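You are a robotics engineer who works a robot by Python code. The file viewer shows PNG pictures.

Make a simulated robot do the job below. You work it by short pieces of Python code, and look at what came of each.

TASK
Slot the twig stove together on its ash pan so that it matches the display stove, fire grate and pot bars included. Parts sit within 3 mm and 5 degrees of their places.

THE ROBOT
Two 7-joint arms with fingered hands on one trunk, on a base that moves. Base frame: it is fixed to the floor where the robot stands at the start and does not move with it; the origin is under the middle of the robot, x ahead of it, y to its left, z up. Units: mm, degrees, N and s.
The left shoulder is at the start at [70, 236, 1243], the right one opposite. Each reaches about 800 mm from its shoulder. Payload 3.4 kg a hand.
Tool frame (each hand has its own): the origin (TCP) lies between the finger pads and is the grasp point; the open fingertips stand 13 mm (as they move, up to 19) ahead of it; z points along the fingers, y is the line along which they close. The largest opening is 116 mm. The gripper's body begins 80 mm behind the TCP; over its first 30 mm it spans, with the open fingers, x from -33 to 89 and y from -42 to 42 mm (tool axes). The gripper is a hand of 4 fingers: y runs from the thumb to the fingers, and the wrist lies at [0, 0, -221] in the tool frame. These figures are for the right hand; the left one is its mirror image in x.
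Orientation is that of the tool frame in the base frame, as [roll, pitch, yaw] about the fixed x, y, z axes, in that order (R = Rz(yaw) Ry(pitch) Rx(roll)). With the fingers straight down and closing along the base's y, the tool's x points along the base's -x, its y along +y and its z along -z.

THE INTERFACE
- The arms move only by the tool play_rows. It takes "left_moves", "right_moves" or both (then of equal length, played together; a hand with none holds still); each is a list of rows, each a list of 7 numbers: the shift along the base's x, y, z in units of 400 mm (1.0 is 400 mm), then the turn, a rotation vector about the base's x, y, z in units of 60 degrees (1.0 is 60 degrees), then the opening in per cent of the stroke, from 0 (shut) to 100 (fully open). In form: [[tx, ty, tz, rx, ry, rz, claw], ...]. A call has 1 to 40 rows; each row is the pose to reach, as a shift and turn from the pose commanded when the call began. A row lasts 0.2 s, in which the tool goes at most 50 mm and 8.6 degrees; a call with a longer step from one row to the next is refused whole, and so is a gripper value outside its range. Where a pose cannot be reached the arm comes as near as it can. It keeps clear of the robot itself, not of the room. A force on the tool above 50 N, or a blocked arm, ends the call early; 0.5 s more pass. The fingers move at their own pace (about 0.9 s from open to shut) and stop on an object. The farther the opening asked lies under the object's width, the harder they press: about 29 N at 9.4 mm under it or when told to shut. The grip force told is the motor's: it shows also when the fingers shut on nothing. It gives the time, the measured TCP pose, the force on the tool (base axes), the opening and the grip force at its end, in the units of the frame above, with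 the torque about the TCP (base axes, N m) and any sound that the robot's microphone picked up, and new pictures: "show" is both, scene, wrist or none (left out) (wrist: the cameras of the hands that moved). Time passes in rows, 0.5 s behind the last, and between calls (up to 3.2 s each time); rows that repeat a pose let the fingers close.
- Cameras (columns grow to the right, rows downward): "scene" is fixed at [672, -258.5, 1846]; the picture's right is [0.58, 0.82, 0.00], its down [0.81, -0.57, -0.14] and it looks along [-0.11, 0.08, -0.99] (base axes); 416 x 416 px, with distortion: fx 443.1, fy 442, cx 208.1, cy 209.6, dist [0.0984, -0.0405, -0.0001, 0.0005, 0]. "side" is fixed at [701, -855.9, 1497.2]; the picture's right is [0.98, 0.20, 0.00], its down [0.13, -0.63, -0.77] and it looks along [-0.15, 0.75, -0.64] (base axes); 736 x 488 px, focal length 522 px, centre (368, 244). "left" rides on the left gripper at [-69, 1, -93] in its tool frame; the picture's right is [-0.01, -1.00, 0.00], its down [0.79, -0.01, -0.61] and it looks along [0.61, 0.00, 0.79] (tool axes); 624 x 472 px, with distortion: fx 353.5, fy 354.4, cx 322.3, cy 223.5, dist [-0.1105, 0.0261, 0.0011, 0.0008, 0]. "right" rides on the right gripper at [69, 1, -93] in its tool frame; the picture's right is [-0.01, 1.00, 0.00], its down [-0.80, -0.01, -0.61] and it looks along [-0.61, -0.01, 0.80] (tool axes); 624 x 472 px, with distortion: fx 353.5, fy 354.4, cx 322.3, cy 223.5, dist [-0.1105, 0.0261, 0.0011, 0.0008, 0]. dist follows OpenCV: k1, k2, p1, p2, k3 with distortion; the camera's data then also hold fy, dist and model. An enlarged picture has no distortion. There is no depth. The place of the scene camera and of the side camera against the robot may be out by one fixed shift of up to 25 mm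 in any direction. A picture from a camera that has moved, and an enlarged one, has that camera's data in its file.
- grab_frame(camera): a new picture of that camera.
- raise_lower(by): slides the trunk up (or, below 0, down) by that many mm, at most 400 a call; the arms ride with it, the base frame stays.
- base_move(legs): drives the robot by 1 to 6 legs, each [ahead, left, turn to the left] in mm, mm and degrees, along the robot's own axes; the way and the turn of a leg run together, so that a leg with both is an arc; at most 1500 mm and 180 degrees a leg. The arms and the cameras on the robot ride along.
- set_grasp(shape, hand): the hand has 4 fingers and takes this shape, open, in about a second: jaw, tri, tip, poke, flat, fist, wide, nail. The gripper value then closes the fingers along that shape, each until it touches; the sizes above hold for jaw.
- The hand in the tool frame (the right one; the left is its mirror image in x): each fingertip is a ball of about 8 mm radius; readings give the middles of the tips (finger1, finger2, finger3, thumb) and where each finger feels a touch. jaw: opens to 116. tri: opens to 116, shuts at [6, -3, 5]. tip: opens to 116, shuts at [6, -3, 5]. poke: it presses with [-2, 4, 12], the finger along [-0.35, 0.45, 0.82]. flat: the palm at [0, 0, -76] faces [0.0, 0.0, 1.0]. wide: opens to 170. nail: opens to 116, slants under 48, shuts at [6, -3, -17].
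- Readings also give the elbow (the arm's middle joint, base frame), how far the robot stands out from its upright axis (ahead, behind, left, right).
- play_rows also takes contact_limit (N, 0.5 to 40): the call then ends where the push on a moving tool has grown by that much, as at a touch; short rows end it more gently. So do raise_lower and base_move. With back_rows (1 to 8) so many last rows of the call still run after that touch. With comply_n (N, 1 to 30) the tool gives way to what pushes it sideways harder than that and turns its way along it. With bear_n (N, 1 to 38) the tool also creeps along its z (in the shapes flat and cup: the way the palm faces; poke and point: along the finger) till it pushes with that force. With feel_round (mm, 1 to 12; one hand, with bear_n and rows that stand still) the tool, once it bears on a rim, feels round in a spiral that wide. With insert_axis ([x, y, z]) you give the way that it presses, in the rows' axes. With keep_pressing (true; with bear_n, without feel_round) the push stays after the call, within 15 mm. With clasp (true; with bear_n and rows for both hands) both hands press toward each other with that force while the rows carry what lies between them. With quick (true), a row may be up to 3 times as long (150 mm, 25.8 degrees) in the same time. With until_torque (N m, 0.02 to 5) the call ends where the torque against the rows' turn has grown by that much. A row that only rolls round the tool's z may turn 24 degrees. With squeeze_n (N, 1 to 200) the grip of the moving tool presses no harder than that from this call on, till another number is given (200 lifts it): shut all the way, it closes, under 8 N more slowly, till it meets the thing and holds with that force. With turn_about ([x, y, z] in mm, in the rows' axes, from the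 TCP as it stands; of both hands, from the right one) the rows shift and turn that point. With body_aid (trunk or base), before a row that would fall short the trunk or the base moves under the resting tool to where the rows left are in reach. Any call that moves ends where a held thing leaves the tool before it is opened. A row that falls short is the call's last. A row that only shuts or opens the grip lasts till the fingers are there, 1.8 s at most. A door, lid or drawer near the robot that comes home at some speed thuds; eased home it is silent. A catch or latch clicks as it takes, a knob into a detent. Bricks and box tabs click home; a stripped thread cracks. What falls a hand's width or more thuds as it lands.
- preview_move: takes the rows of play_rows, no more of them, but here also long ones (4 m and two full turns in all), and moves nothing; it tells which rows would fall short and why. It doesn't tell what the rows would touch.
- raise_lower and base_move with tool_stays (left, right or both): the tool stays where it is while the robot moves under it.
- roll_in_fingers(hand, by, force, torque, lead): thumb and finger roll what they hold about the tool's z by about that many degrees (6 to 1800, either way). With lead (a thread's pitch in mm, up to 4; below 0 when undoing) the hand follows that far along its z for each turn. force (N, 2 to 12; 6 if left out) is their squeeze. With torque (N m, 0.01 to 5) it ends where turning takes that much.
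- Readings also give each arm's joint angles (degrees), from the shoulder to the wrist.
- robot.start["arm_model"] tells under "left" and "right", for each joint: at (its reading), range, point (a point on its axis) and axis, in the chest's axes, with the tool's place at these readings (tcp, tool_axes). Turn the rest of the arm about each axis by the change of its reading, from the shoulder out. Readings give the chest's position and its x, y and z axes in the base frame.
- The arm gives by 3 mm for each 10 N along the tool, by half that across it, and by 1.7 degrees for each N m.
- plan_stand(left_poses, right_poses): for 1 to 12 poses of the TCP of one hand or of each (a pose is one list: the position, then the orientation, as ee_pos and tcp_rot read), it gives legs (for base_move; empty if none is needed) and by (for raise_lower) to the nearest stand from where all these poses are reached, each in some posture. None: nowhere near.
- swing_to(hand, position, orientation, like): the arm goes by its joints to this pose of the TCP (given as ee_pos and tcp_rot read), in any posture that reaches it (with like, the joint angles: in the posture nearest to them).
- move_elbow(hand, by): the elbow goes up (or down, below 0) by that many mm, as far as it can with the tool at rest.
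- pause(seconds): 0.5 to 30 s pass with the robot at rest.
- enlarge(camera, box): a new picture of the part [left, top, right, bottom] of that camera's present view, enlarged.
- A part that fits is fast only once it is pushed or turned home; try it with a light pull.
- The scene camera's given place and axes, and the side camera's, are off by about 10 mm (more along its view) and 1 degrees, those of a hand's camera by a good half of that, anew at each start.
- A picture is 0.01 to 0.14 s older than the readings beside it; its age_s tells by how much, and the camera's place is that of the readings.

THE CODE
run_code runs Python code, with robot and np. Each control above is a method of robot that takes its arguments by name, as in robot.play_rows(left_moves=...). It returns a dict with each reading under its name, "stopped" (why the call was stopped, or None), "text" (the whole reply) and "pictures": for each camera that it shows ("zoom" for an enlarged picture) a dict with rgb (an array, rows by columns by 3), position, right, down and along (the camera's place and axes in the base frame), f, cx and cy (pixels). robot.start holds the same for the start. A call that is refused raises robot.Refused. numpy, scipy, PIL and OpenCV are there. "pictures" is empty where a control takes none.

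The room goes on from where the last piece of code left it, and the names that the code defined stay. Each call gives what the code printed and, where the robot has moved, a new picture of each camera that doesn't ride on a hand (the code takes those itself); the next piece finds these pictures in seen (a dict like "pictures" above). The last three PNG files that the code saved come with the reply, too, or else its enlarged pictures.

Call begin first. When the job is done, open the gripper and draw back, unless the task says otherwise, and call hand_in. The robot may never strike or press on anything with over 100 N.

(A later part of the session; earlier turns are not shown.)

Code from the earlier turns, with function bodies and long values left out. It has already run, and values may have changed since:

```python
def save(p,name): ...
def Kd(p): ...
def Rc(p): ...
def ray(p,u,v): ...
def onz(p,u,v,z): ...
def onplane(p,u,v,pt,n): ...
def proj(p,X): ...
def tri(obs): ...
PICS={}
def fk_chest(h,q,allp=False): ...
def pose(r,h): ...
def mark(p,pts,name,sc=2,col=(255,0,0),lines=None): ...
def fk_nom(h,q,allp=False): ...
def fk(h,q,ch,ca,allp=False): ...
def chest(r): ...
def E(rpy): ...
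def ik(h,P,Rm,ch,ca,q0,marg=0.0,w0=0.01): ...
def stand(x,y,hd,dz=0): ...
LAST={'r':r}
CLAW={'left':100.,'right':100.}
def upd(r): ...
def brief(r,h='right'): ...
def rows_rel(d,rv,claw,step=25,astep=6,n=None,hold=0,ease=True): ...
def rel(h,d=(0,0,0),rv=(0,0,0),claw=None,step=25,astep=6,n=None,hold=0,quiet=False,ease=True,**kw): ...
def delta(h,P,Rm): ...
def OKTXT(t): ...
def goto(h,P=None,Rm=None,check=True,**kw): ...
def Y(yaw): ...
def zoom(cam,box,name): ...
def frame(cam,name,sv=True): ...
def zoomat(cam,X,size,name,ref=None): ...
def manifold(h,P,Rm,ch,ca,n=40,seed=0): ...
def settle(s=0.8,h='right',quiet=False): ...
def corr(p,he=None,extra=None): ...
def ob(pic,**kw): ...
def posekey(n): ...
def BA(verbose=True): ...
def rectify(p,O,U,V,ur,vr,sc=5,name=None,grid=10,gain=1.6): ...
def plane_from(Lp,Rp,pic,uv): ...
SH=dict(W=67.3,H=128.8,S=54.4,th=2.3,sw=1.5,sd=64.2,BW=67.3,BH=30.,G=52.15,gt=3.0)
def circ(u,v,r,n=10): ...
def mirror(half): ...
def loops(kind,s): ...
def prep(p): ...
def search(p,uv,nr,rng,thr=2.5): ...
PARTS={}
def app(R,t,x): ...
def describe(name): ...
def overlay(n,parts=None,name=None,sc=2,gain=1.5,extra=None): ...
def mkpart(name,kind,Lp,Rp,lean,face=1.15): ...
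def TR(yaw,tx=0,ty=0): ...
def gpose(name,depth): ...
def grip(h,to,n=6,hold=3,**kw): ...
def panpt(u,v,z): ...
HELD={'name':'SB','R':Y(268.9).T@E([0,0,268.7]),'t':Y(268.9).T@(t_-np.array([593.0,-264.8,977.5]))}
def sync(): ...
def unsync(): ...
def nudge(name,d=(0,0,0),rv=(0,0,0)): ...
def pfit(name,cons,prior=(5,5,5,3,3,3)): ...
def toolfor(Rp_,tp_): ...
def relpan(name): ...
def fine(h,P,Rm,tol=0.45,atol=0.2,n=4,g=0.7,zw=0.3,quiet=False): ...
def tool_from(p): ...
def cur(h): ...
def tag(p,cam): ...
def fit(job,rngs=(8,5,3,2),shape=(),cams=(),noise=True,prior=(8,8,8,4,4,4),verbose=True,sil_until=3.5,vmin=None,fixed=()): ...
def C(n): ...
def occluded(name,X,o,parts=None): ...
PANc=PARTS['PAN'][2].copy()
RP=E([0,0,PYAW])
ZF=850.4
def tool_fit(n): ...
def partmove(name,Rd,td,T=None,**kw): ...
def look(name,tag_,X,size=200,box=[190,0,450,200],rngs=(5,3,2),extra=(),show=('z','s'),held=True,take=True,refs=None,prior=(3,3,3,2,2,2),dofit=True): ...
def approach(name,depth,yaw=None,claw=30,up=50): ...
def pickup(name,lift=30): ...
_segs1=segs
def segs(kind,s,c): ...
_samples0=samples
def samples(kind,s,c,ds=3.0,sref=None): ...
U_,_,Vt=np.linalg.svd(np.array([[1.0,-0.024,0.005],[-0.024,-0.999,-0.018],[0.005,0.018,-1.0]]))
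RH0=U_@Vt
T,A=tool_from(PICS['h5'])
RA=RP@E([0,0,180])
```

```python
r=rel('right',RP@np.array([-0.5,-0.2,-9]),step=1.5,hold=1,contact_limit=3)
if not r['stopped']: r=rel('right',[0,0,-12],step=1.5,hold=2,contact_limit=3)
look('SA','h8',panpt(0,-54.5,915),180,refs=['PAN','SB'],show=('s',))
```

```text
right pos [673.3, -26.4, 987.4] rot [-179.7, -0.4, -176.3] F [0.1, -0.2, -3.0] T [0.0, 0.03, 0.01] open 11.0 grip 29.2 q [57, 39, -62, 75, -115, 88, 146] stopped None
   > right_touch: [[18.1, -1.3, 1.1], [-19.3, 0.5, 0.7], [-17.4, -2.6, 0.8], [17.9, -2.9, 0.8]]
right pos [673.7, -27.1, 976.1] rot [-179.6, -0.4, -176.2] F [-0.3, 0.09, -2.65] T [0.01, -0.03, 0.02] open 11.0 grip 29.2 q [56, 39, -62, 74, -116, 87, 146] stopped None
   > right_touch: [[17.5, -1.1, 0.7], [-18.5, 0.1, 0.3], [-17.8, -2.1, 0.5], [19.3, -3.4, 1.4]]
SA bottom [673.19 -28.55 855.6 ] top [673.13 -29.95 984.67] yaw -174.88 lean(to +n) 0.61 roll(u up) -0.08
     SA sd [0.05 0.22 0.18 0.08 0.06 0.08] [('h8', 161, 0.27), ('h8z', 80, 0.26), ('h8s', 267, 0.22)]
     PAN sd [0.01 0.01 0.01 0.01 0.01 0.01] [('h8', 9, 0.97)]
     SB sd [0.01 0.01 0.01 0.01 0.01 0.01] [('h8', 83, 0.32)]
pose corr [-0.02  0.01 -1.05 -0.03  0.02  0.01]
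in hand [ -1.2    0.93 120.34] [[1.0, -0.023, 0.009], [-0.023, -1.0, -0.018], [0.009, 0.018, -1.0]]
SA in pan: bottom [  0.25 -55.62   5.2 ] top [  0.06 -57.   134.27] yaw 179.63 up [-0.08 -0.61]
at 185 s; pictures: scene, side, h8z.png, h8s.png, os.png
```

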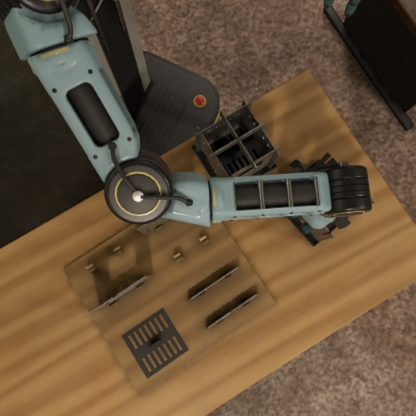

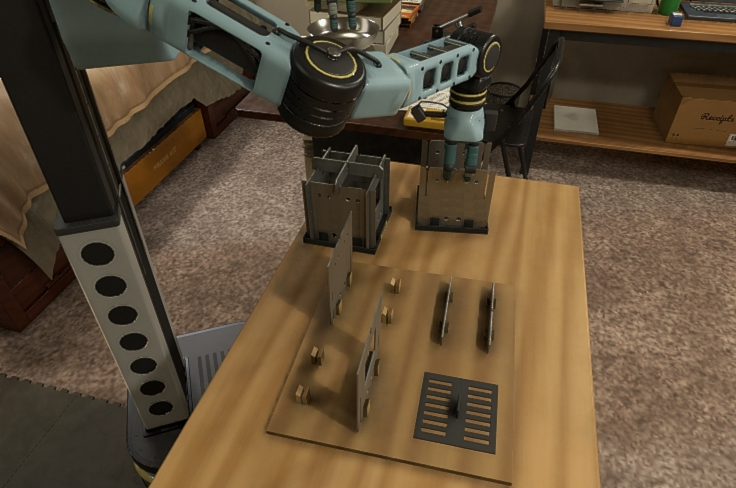

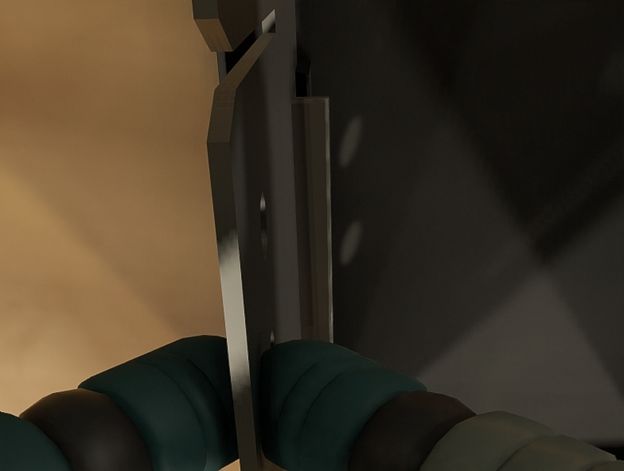

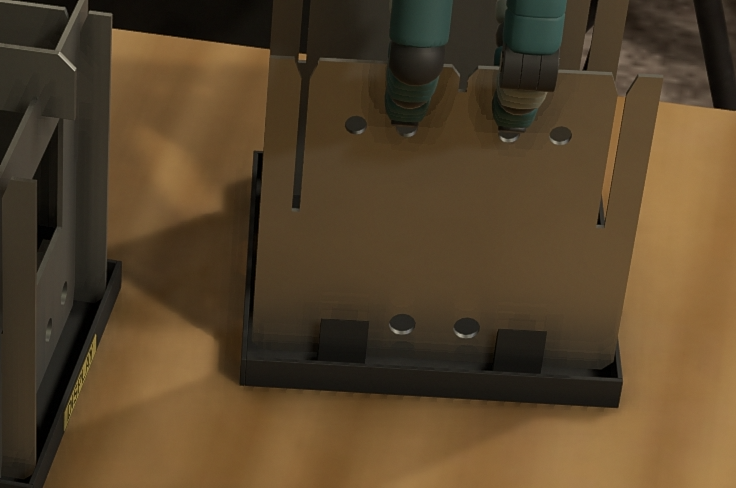

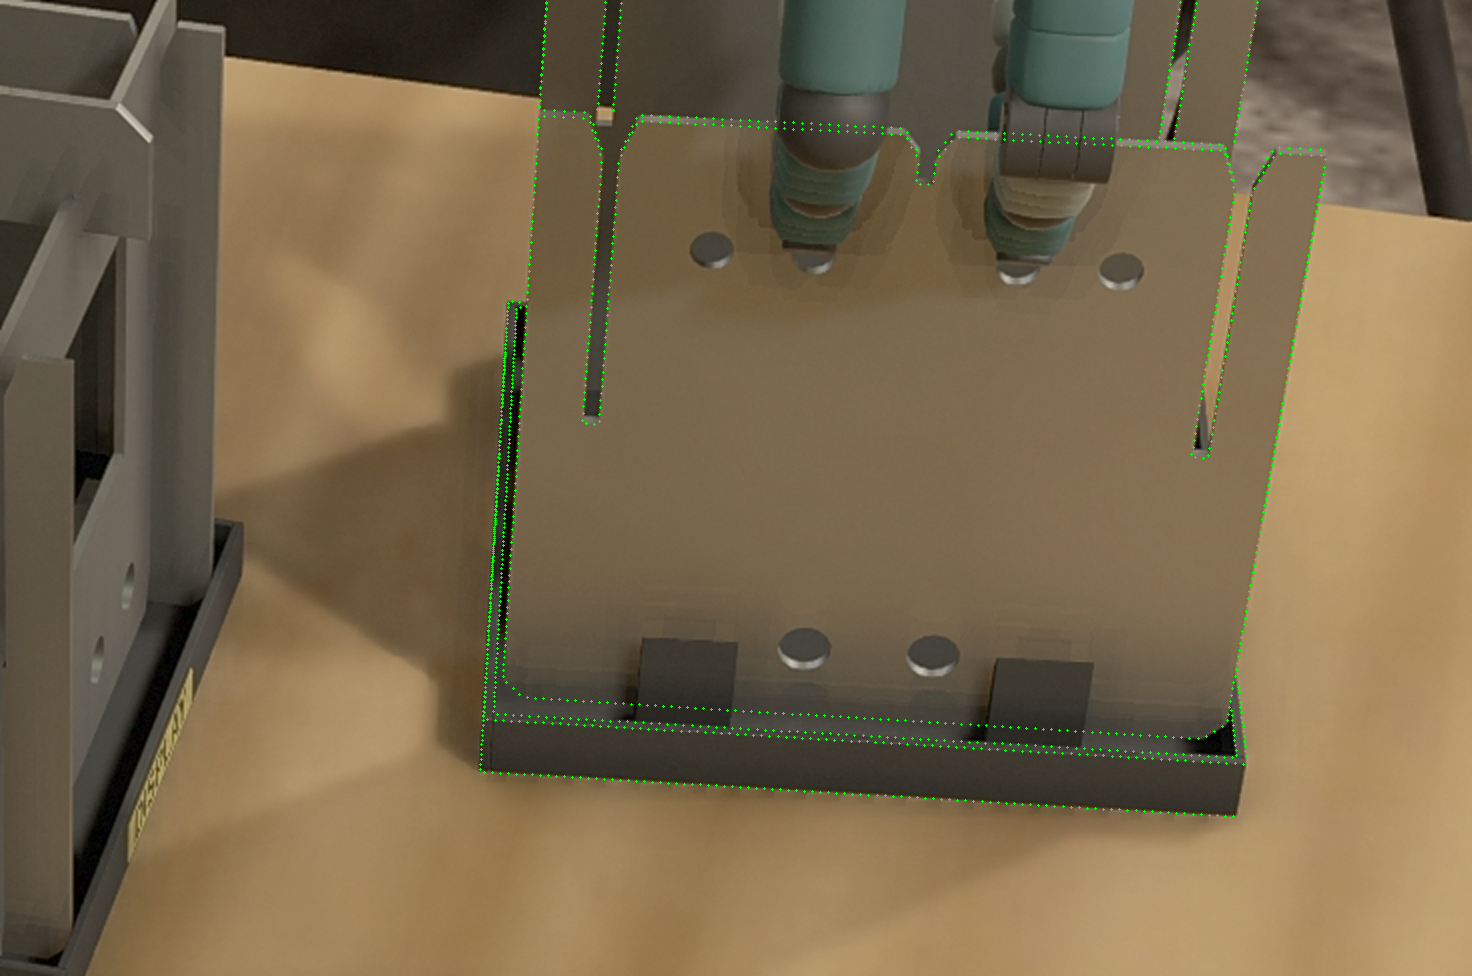

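```python
r=rel('right',RP@np.array([0.2,0,-7]),step=1.0,hold=2,contact_limit=3)
r=rel('right',RP@np.array([0,-2.2,0]),n=4,hold=3)
grip('right',28,n=10,hold=2)
rel('right',[0,0,45],step=8,quiet=True)
PARTS['SA']=('side',RA@E([-1.2,0,0]),panpt(0.4,-55.2,ZF+1.5)); PLACED=['SB','SA']; HELD['name']=None
goto('right',panpt(-10,-10,1075),Y(185.5),claw=60,quiet=True); settle(0.5)
look('SA','p2',panpt(0,0,915),200,box=[130,0,490,270],held=False,rngs=(10,6,4,2),refs=['PAN','SB'])
```

```text
right pos [674.3, -27.5, 971.4] rot [-179.6, -0.4, -176.1] F [0.1, -0.4, -1.0] T [-0.04, 0.03, 0.02] open 11.0 grip 29.4 q [56, 38, -62, 74, -116, 86, 145] stopped stopped in row 9 (right hand): the force on the tool changed by as much as was asked; the commanded pose now lies on the row's line, as far along as the tool got
   > right_touch: [[17.8, -0.2, 1.8], [-19.1, 0.5, 0.9], [-18.1, -2.1, 1.4], [18.9, -3.9, 1.3]]
right pos [674.0, -29.7, 972.3] rot [-179.7, -0.4, -176.1] F [0.65, 0.62, -1.3] T [0.03, 0.04, 0.02] open 11.0 grip 28.6 q [56, 39, -62, 74, -116, 86, 145] stopped None
   > right_touch: [[18.3, -1.5, 0.6], [-18.1, 0.6, 0.2], [-18.1, -2.2, 1.2], [18.9, -2.9, 1.0]]
right pos [674.2, -29.0, 972.1] rot [-179.8, -0.4, -176.1] F [0.19, 0.16, -0.13] T [-0.01, 0.03, 0.02] open 31.0 grip 0.0 q [56, 39, -62, 74, -116, 86, 145] stopped None
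  tips [[18.8, 23.5, 5.5], [-19.2, 23.7, 5.1], [-19.0, -23.4, 4.9], [19.6, -24.0, 5.5]]
right pos [659.1, 19.1, 1075.2] rot [179.7, 0.1, -174.7] F [0.11, -0.01, -0.05] T [0.03, 0.0, 0.03] open 70.2 grip 0.0 q [66, 35, -60, 79, -113, 99, 151] stopped None
SA bottom [672.95 -28.43 851.7 ] top [673.35 -31.5  980.74] yaw -174.50 lean(to +n) 1.37 roll(u up) 0.05
     SA sd [0.06 0.16 0.12 0.07 0.07 0.08] [('p2', 238, 0.21), ('p2z', 217, 0.22), ('p2s', 327, 0.29)]
     PAN sd [0.01 0.01 0.01 0.01 0.01 0.01] [('p2', 72, 1.14), ('p2z', 50, 2.35)]
     SB sd [0.01 0.01 0.01 0.01 0.01 0.01] [('p2', 224, 0.29), ('p2z', 161, 0.1)]
pose corr [ 0.39  0.06 -0.04 -0.03  0.25  0.1 ]
SA in pan: bottom [  0.02 -55.48   1.3 ] top [  0.13 -58.57 130.34] yaw -179.99 up [ 0.05 -1.37]
at 196 s; pictures: scene, side, p2s.png, oz.png, os.png
```

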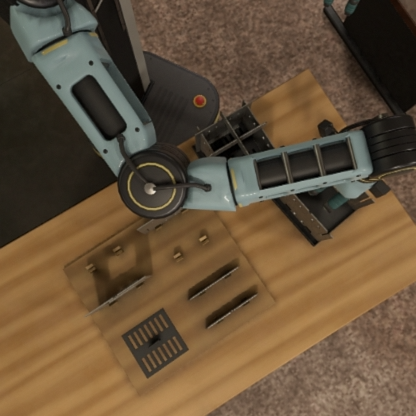

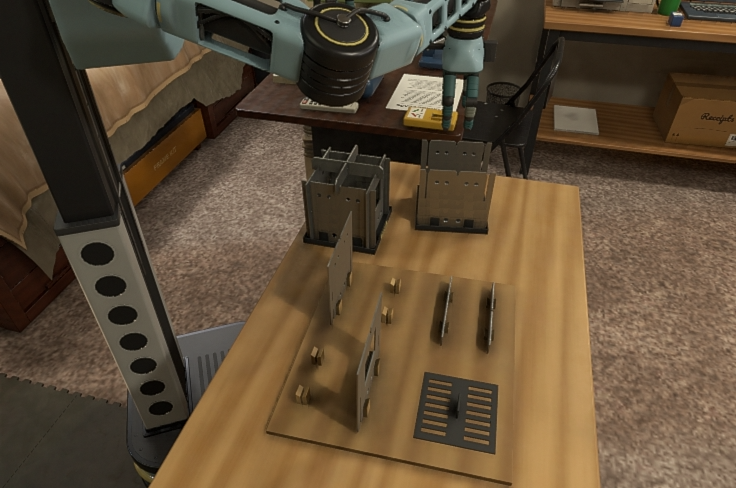

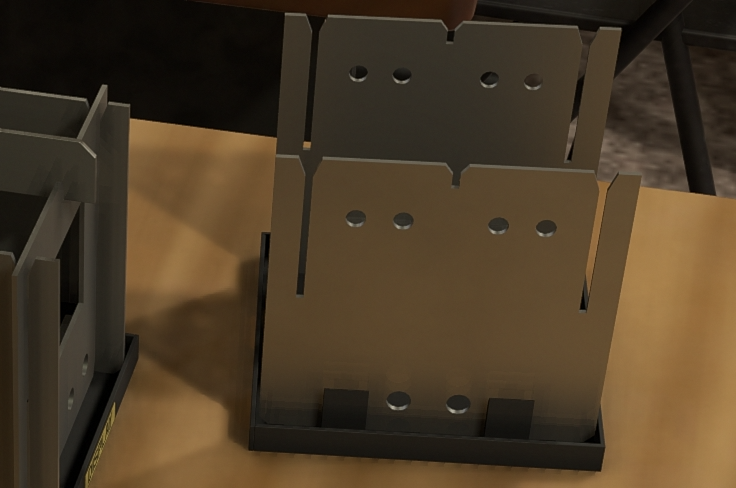

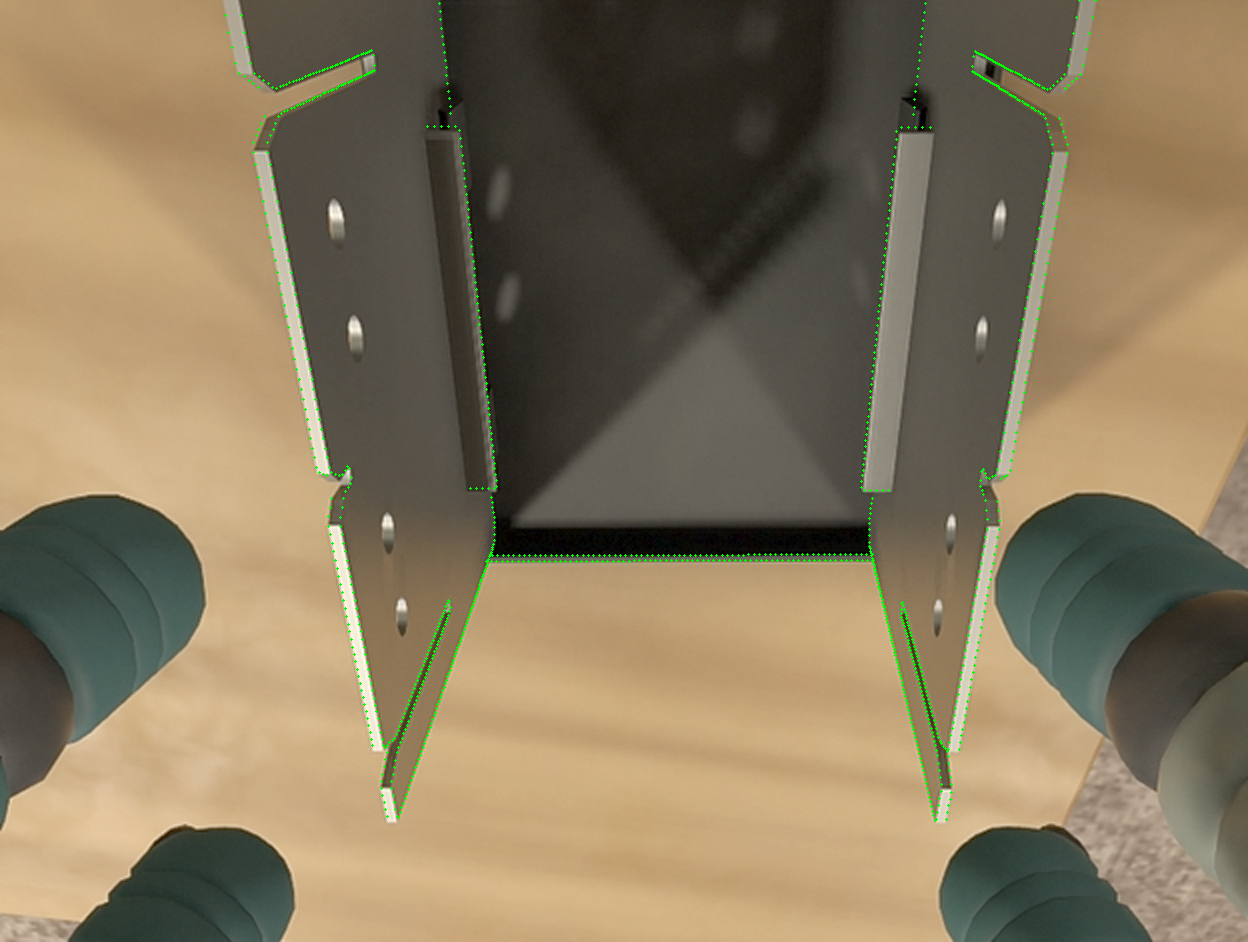

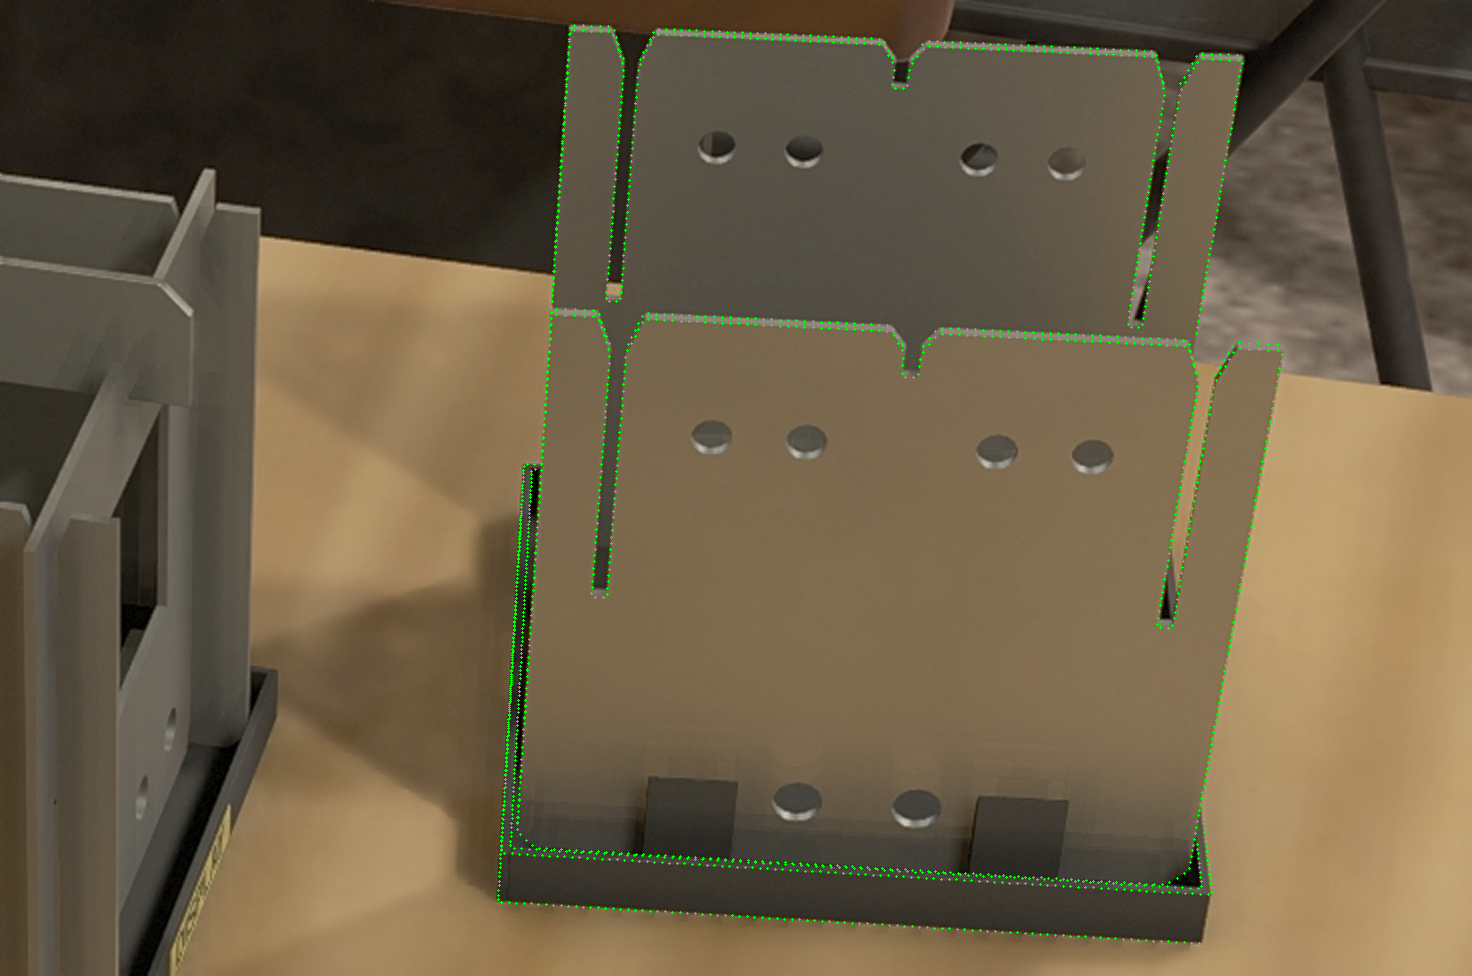

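```python
goto('right',panpt(0,56,1020),Y(185.5),claw=27,hold=2,quiet=True)
goto('right',panpt(0,58,977),Y(185.5),step=8,hold=2,contact_limit=3)
T,A=cur('right'); print((T-PANc)@RP, LAST['r']['right_fingertips'])
v0=((T-PANc)@RP)[1]; half=-8+np.mean(np.abs(np.array(LAST['r']['right_fingertips'])[:,1])); tv=55.6+half; print(half,tv)
r=rel('right',RP@np.array([0,tv-v0,0]),step=1.0,hold=3,contact_limit=1.5)
T,A=cur('right'); print((T-PANc)@RP)
frame('right','n1')
```

```text
right pos [663.1, 84.7, 976.2] rot [179.9, 0.0, -174.2] F [0.07, -0.06, -0.01] T [0.0, 0.0, 0.01] open 30.8 grip 0.0 q [64, 18, -66, 53, -118, 85, 145] stopped None
[ -0.26  56.41 115.46] [[18.7, 23.8, 5.1], [-19.3, 24.0, 5.5], [-19.7, -22.3, 4.9], [19.8, -23.3, 5.0]]
15.349999999999998 70.95
right pos [660.9, 98.2, 976.0] rot [-179.7, -0.8, -174.4] F [-0.14, -0.2, 0.35] T [0.01, 0.01, -0.02] open 30.8 grip 0.1 q [66, 13, -66, 46, -118, 85, 143] stopped None
[  1.02  71.64 114.74]
at 206 s; pictures: scene, side, n1.png
```

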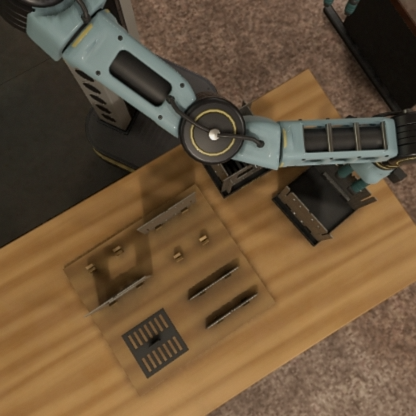

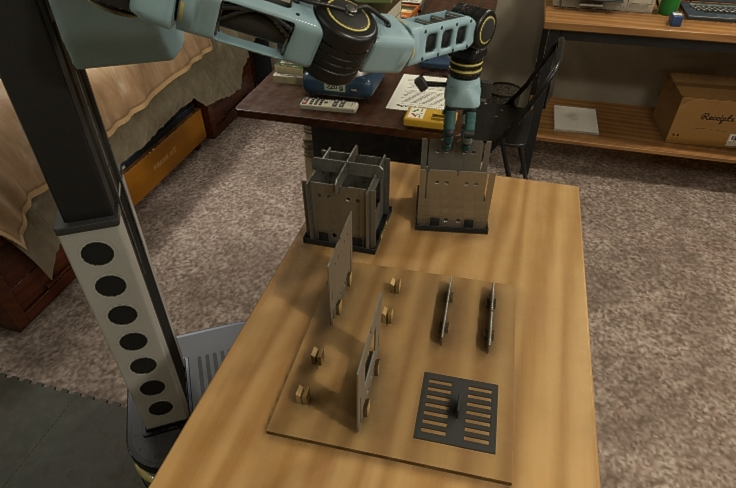

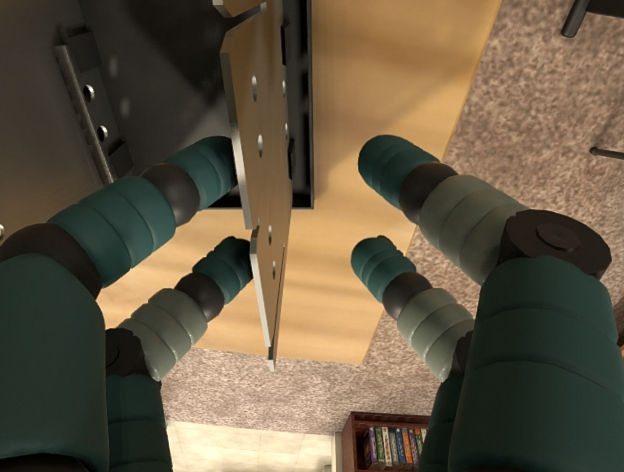

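```python
rel('right',RP@np.array([0,-12,0]),step=2,quiet=True)
rel('right',[0,0,45],step=8,quiet=True)
goto('right',panpt(-10,-6,1075),Y(185.5),claw=80,quiet=True); settle(0.5)
PARTS['SB']=('side',RP@E([-1.3,0,0]),panpt(0.6,53.6,ZF+1.5))
look('SB','p3',panpt(0,0,915),200,box=[130,0,490,270],held=False,rngs=(10,6,4,2),refs=['PAN','SA'],show=('z',))
```

```text
right pos [657.8, 19.4, 1076.1] rot [179.9, -0.1, -174.6] F [0.07, 0.02, -0.08] T [0.01, 0.01, -0.01] open 93.7 grip 0.1 q [66, 35, -61, 78, -112, 99, 151] stopped None
SB bottom [663.22  80.52 852.31] top [663.45  77.61 981.36] yaw 5.39 lean(to +n) -1.30 roll(u up) 0.02
     SB sd [0.1  0.18 0.14 0.1  0.11 0.1 ] [('p3', 234, 0.21), ('p3z', 223, 0.29), ('p3s', 231, 0.28)]
     PAN sd [0.01 0.01 0.01 0.01 0.01 0.01] [('p3', 71, 0.69), ('p3z', 38, 0.73)]
     SA sd [0.01 0.01 0.01 0.01 0.01 0.01] [('p3', 206, 0.47), ('p3z', 173, 0.51)]
pose corr [-0.34  0.22 -0.5   0.09  0.    0.02]
SB in pan: bottom [ 0.77 53.9   1.91] top [  0.72  50.98 130.96] yaw -0.10 up [-0.02 -1.3 ]
at 212 s; pictures: scene, side, p3z.png, p3s.png, oz.png
```

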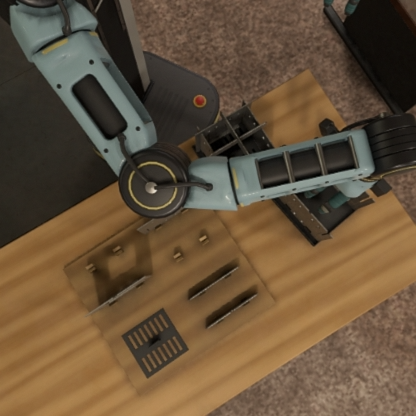

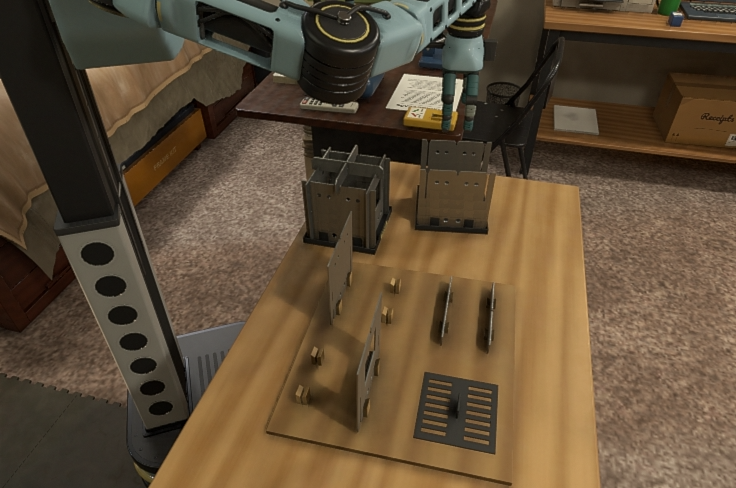

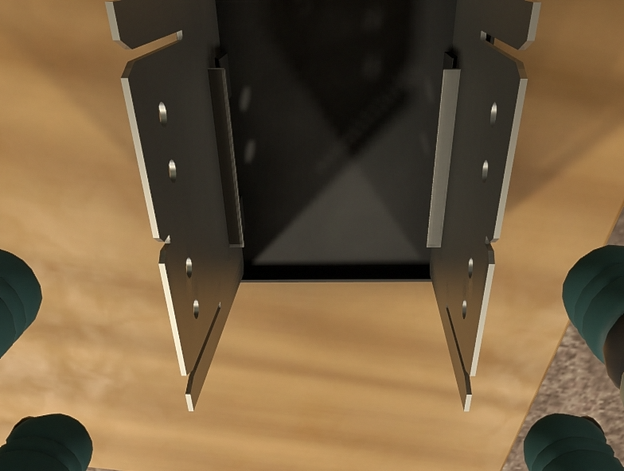

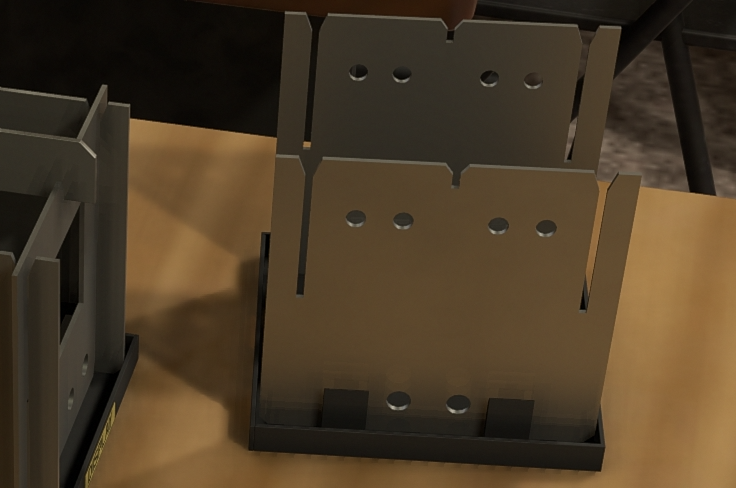

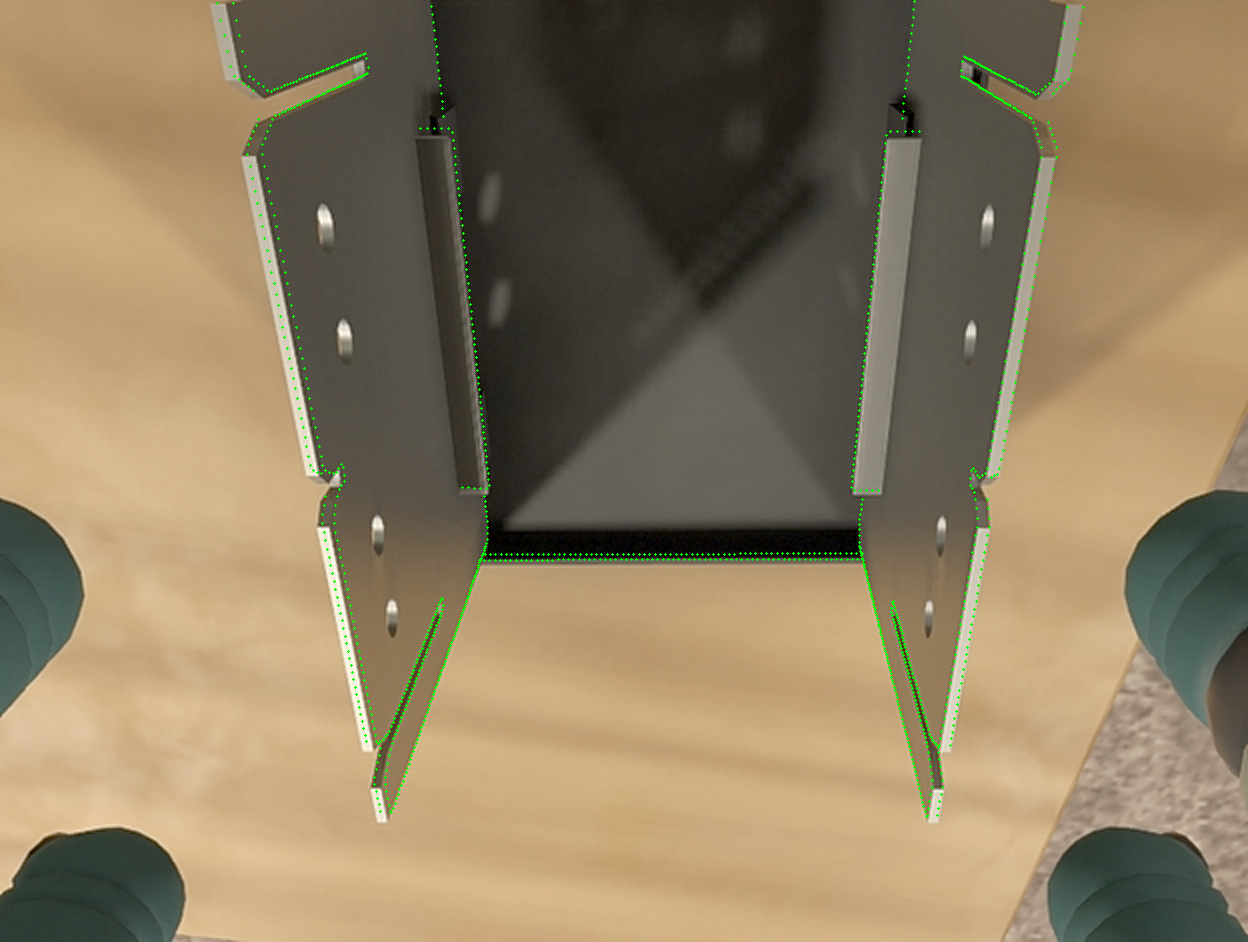

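```python
goto('right',panpt(0,56,1020),Y(185.5),claw=27,hold=2,quiet=True)
goto('right',panpt(0,60,977),Y(185.5),step=8,hold=2,contact_limit=3)
T,A=cur('right'); v0=((T-PANc)@RP)[1]
r=rel('right',RP@np.array([0,71.5-v0,0]),step=1.0,hold=3,contact_limit=1.5)
for i in range(4):
    r=rel('right',RP@np.array([0,0.9,0]),n=2,hold=4,quiet=True); T,A=cur('right'); F=np.array(r['right_mean force'])@RP
    print((T-PANc)@RP,F,r.get('right_touch'))
    if F[1]<-0.6: break
frame('right','n2'); zoomat('side',panpt(0,0,915),200,'n2s')
```

```text
right pos [664.1, 87.7, 977.9] rot [-180.0, 0.3, -174.6] F [0.04, -0.09, -0.28] T [0.03, 0.02, -0.05] open 30.2 grip 0.0 q [65, 17, -67, 52, -118, 85, 145] stopped None
right pos [663.4, 99.4, 977.6] rot [-179.8, 0.1, -174.5] F [-0.04, -0.21, 0.14] T [-0.01, 0.03, 0.01] open 30.2 grip 0.0 q [66, 13, -67, 47, -118, 84, 144] stopped None
[  1.45  74.96 117.4 ] [ 0.08 -0.43 -0.15] None
[  1.01  74.65 116.01] [ 0.26 -1.25 -0.02] [None, None, [-19.0, -17.4, 5.2], [18.8, -16.8, 4.9]]
at 225 s; pictures: scene, side, n2.png, n2s.png
```

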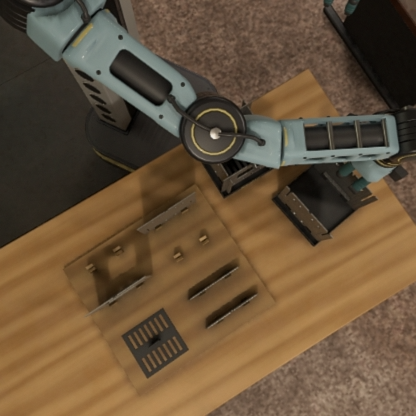

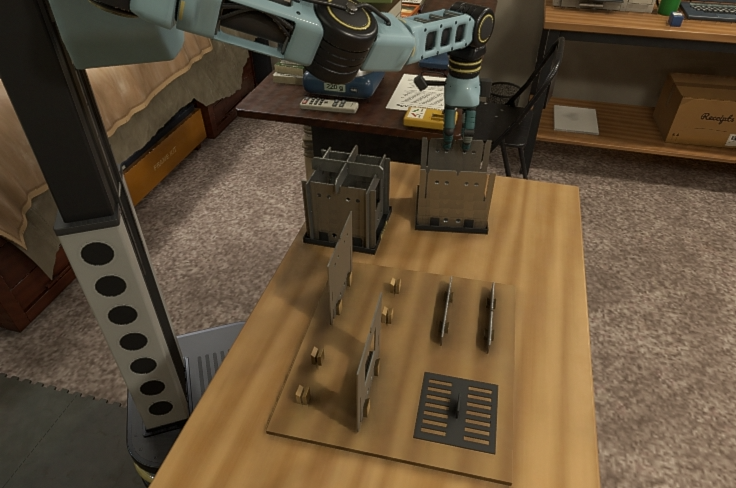

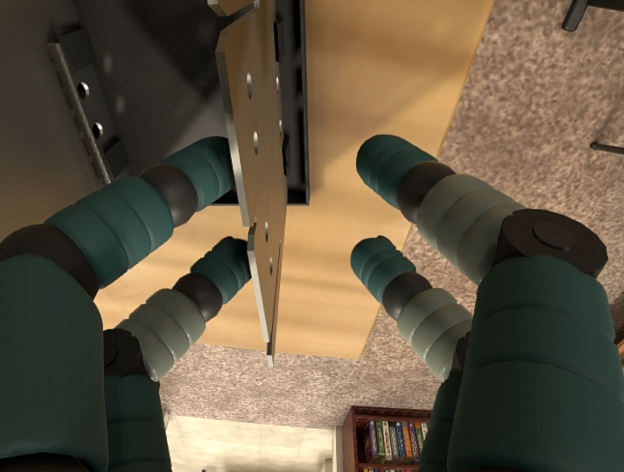

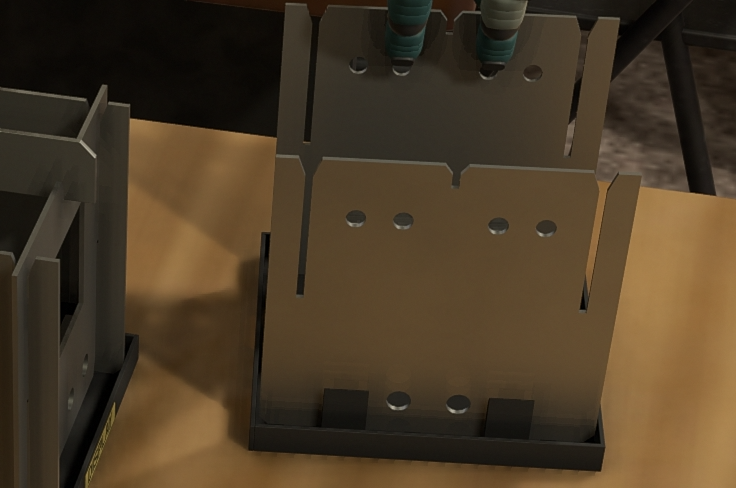

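```python
rel('right',RP@np.array([0,-5,0]),step=0.4,quiet=True)
rel('right',RP@np.array([0,-10,0]),step=2,quiet=True)
rel('right',[0,0,45],step=8,quiet=True)
goto('right',panpt(-10,-6,1075),Y(185.5),claw=80,quiet=True); settle(0.5)
frame('right','p4',False); zoom('right',[130,0,490,270],'p4z'); zoomat('side',panpt(0,0,915),200,'p4s')
```

```text
right pos [658.2, 19.7, 1077.2] rot [179.7, 0.3, -174.3] F [0.45, 0.06, -0.1] T [0.04, 0.0, -0.01] open 93.9 grip 0.0 q [67, 36, -62, 79, -112, 98, 151] stopped None
at 237 s; pictures: scene, side, p4z.png, p4s.png
```

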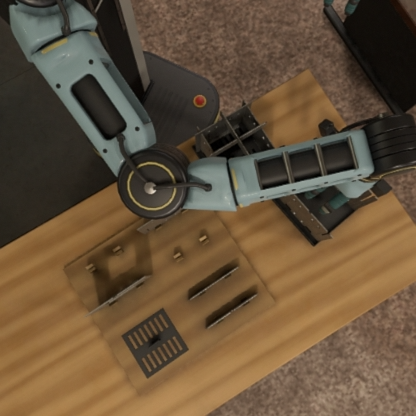

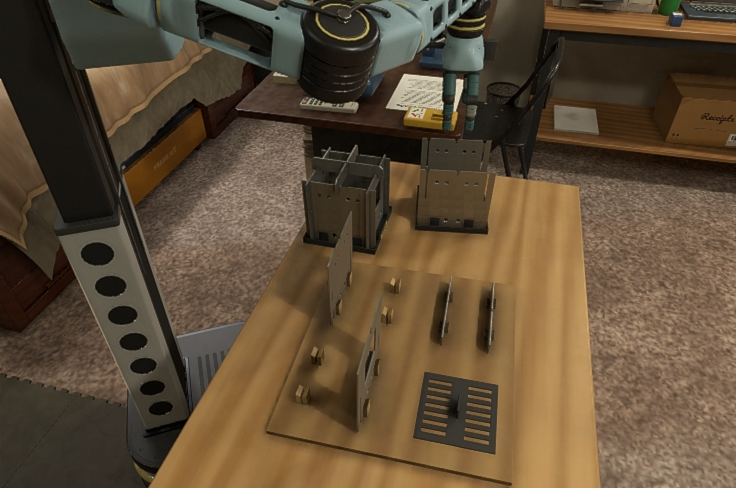

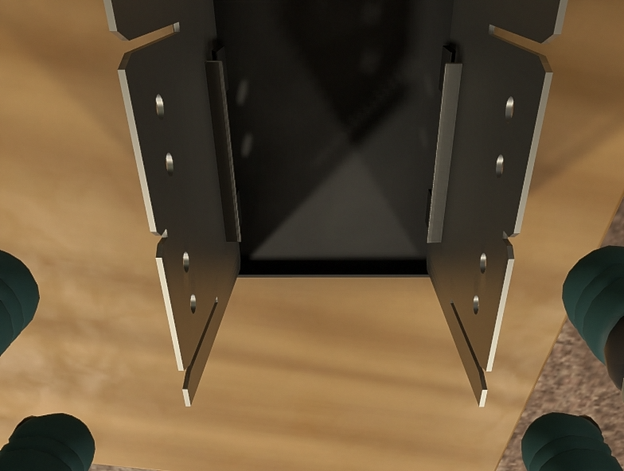

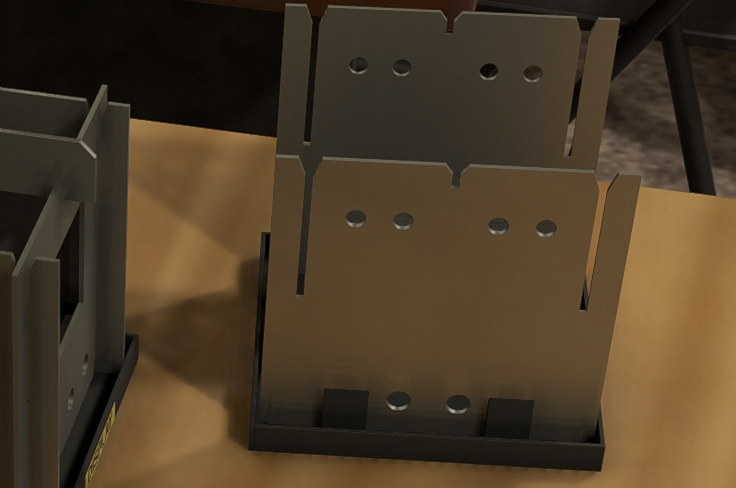

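```python
PARTS['SB']=('side',RP@E([-1.5,0,0]),panpt(0.6,53.5,ZF+1.6))
fit({'SB':['p4','p4z','p4s'],'SA':['p4','p4z','p4s','p2','p2z','p3z'],'PAN':['p4s','p4z','p2z']},rngs=(8,5,3,2),fixed=['PAN'],prior=(2,2,2,1,1,1)); relpan('SB'); relpan('SA'); overlay('p4z',['SA','SB','PAN'],'a.png')
goto('right',[700,-200,1080],Y(190),quiet=True)
r=upd(robot.set_grasp(shape='tri',hand='right')); CLAW['right']=100; print(r['right_fingertips'],r['right_opening'])
for c in(30,15,0): grip('right',c,n=2,hold=2)
frame('right','t1'); T,A=cur('right'); zoomat('side',T+[0,0,60],200,'t1s')
```

```text
SB bottom [662.9   80.84 853.39] top [662.87  82.27 982.46] yaw 5.59 lean(to +n) 0.63 roll(u up) -0.05
     SB sd [0.1  0.34 0.2  0.12 0.1  0.11] [('p4', 218, 0.69), ('p4z', 178, 0.59), ('p4s', 233, 0.19)]
SA bottom [672.96 -28.35 851.93] top [673.36 -31.92 980.96] yaw -174.61 lean(to +n) 1.59 roll(u up) 0.03
     SA sd [0.05 0.28 0.16 0.06 0.06 0.06] [('p4', 238, 0.27), ('p4z', 242, 0.21), ('p4s', 324, 0.25), ('p2', 238, 0.21), ('p2z', 244, 0.13), ('p3z', 243, 0.12)]
     PAN sd [0.01 0.01 0.01 0.01 0.01 0.01] [('p4s', 289, 0.44), ('p4z', 73, 0.13), ('p2z', 73, 0.11)]
SB in pan: bottom [ 0.48 54.25  2.99] top [  0.59  55.68 132.06] yaw 0.10 up [0.05 0.63]
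SA in pan: bottom [  0.05 -55.4    1.53] top [  0.1  -58.99 130.56] yaw 179.90 up [ 0.02 -1.59]
[[18.7, 66.3, 5.5], [-19.1, 66.4, 4.7], [-19.2, -66.4, 4.4], [18.7, -65.4, 5.4]] 116.0
right pos [701.5, -197.8, 1079.6] rot [-179.9, 0.1, -170.3] F [0.15, -0.14, -0.02] T [-0.01, 0.0, -0.04] open 35.3 grip 0.1 q [57, 69, -56, 89, -101, 92, 127] stopped None
  tips [[18.8, 25.0, 4.3], [-18.9, 25.3, 5.2], [-18.8, -24.9, 4.7], [18.5, -25.0, 4.0]]
right pos [701.5, -197.8, 1079.6] rot [-179.9, 0.1, -170.3] F [0.0, 0.1, -0.05] T [-0.01, 0.0, -0.01] open 16.0 grip 0.1 q [57, 69, -56, 89, -101, 92, 127] stopped None
  tips [[18.6, 17.0, 5.2], [-19.0, 15.8, 5.0], [-19.1, -16.3, 5.2], [19.2, -16.4, 5.1]]
right pos [701.5, -197.8, 1079.6] rot [-179.9, 0.1, -170.3] F [0.21, 0.16, -0.06] T [0.02, 0.0, 0.01] open 0.1 grip 29.5 q [57, 69, -56, 89, -101, 92, 127] stopped None
  tips [[19.0, 4.9, 4.5], [-18.8, 5.1, 4.3], [-19.3, -5.1, 4.4], [18.8, -4.2, 3.9]]
at 247 s; pictures: scene, side, a.png, t1.png, t1s.png
```

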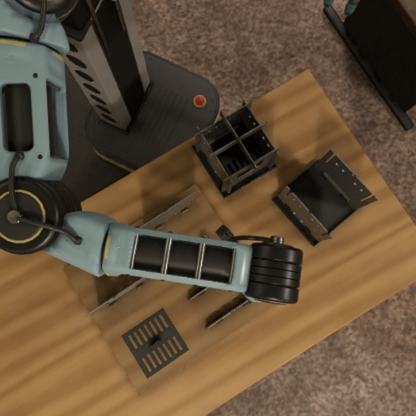

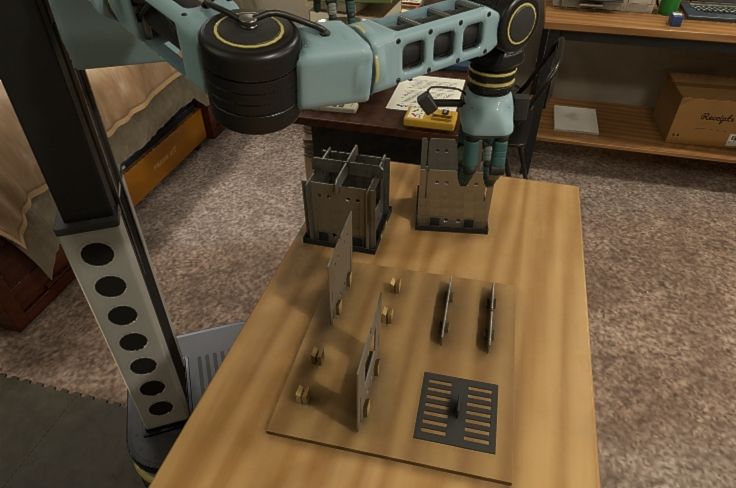

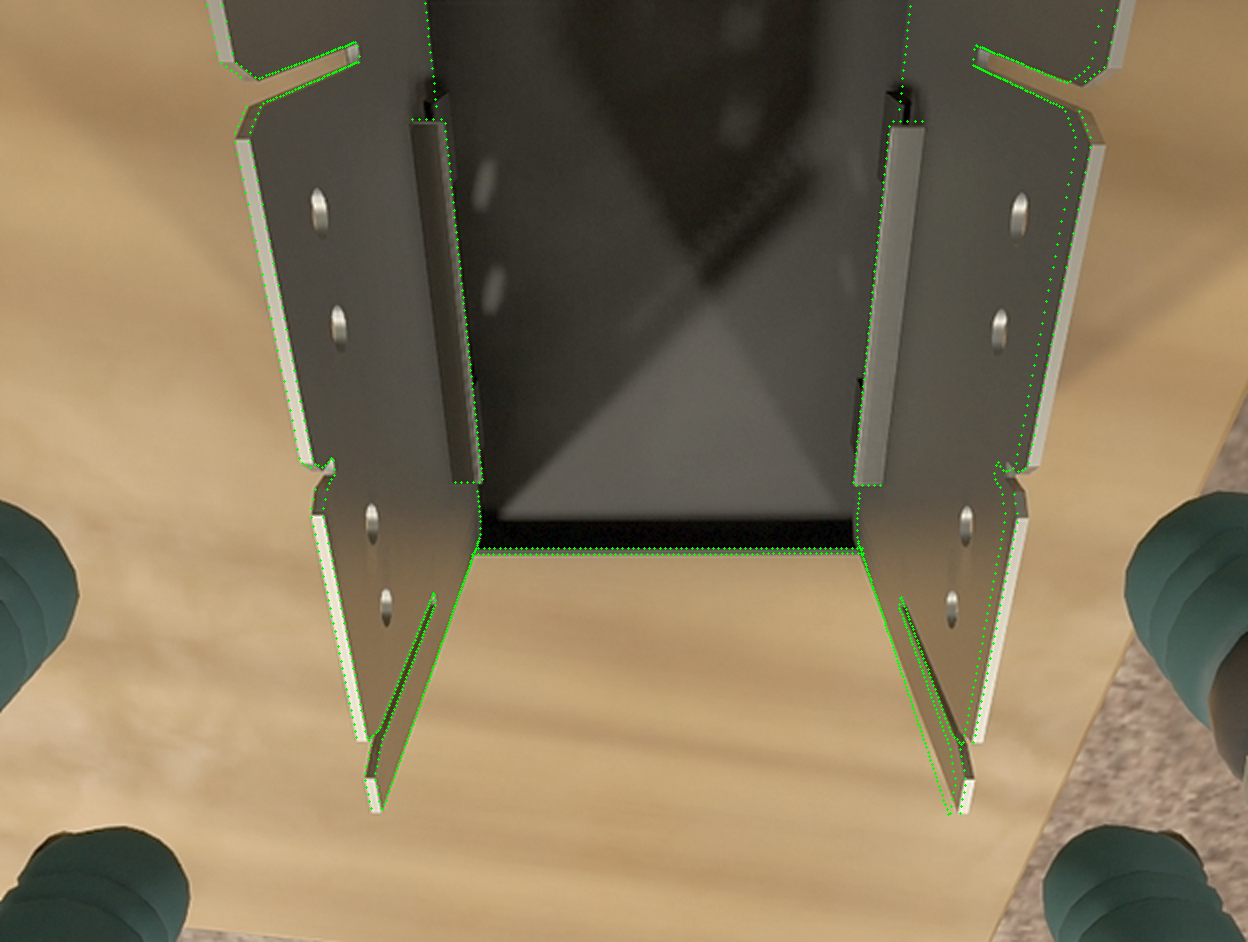

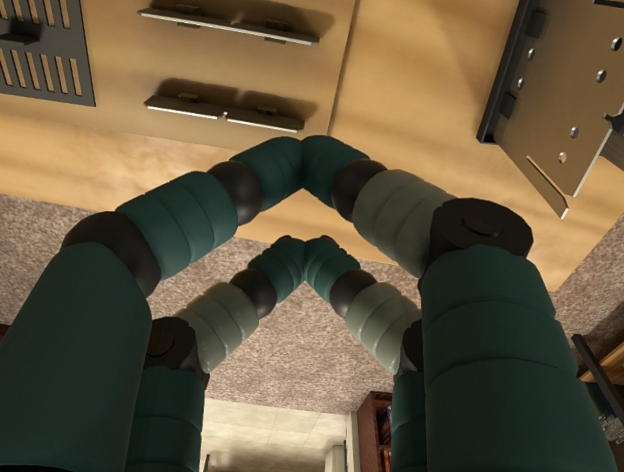

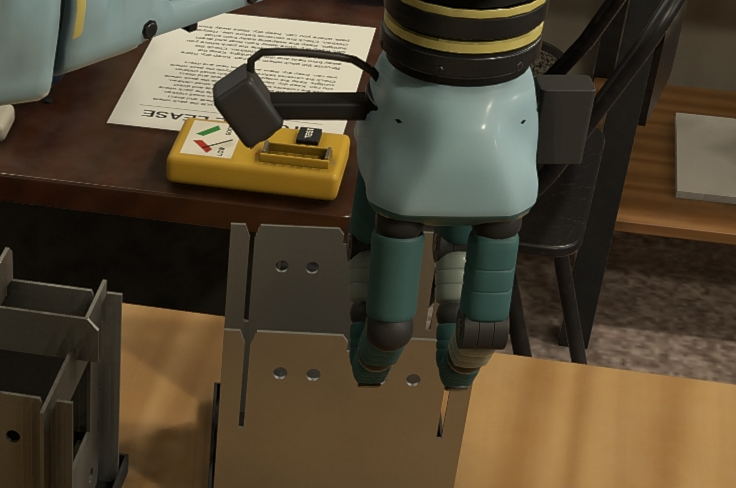

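```python
PARTS['SB']=('side',RP@E([-1.75,0,0]),panpt(0.5,53.7,ZF+1.6))
fit({'SB':['p4','p4z','p4s'],'SA':['p4','p4z','p4s'],'PAN':['p4s','p4z']},rngs=(3,2),fixed=['PAN','SA'],prior=(2,2,2,1,1,1),verbose=False); relpan('SB')
r=upd(robot.set_grasp(shape='jaw',hand='right')); CLAW['right']=100
goto('right',[690,-420,1090],Y(268.7),claw=20,quiet=True)
r=upd(robot.raise_lower(by=-100)); brief(r); print(r['chest position'],r['left_ee_pos'])
AG=TR(268.7,0,10); PIN=np.array([-19,0,5.]); HC=np.array([713.9,-441.7,0])
def gtcp(z): return np.r_[HC[:2],z]-AG@PIN
goto('right',gtcp(905),AG,step=15,hold=3)
frame('right','g5'); zoomat('side',[714,-442,890],130,'g5s'); overlay('g5',['GR'],'a.png')
```

```text
SB in pan: bottom [ 0.65 53.6   1.94] top [  0.74  57.85 130.95] yaw 0.01 up [0.04 1.88]
right pos [690.6, -419.2, 991.3] rot [179.8, -0.2, -91.1] F [-0.8, -1.4, 0.7] T [0.03, 0.02, 0.0] open 22.6 grip 0.1 q [48, 96, -58, 82, -84, 80, 18] stopped None
[72.4, -72.6, 1247.0] [387.8, 221.6, 1067.3]
right pos [712.4, -459.2, 912.6] rot [-180.0, -9.8, -91.4] F [0.15, 0.01, -0.06] T [-0.02, 0.03, 0.0] open 22.6 grip 0.1 q [43, 84, -60, 68, -96, 75, 16] stopped None
at 257 s; pictures: scene, side, g5.png, g5s.png, a.png
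```

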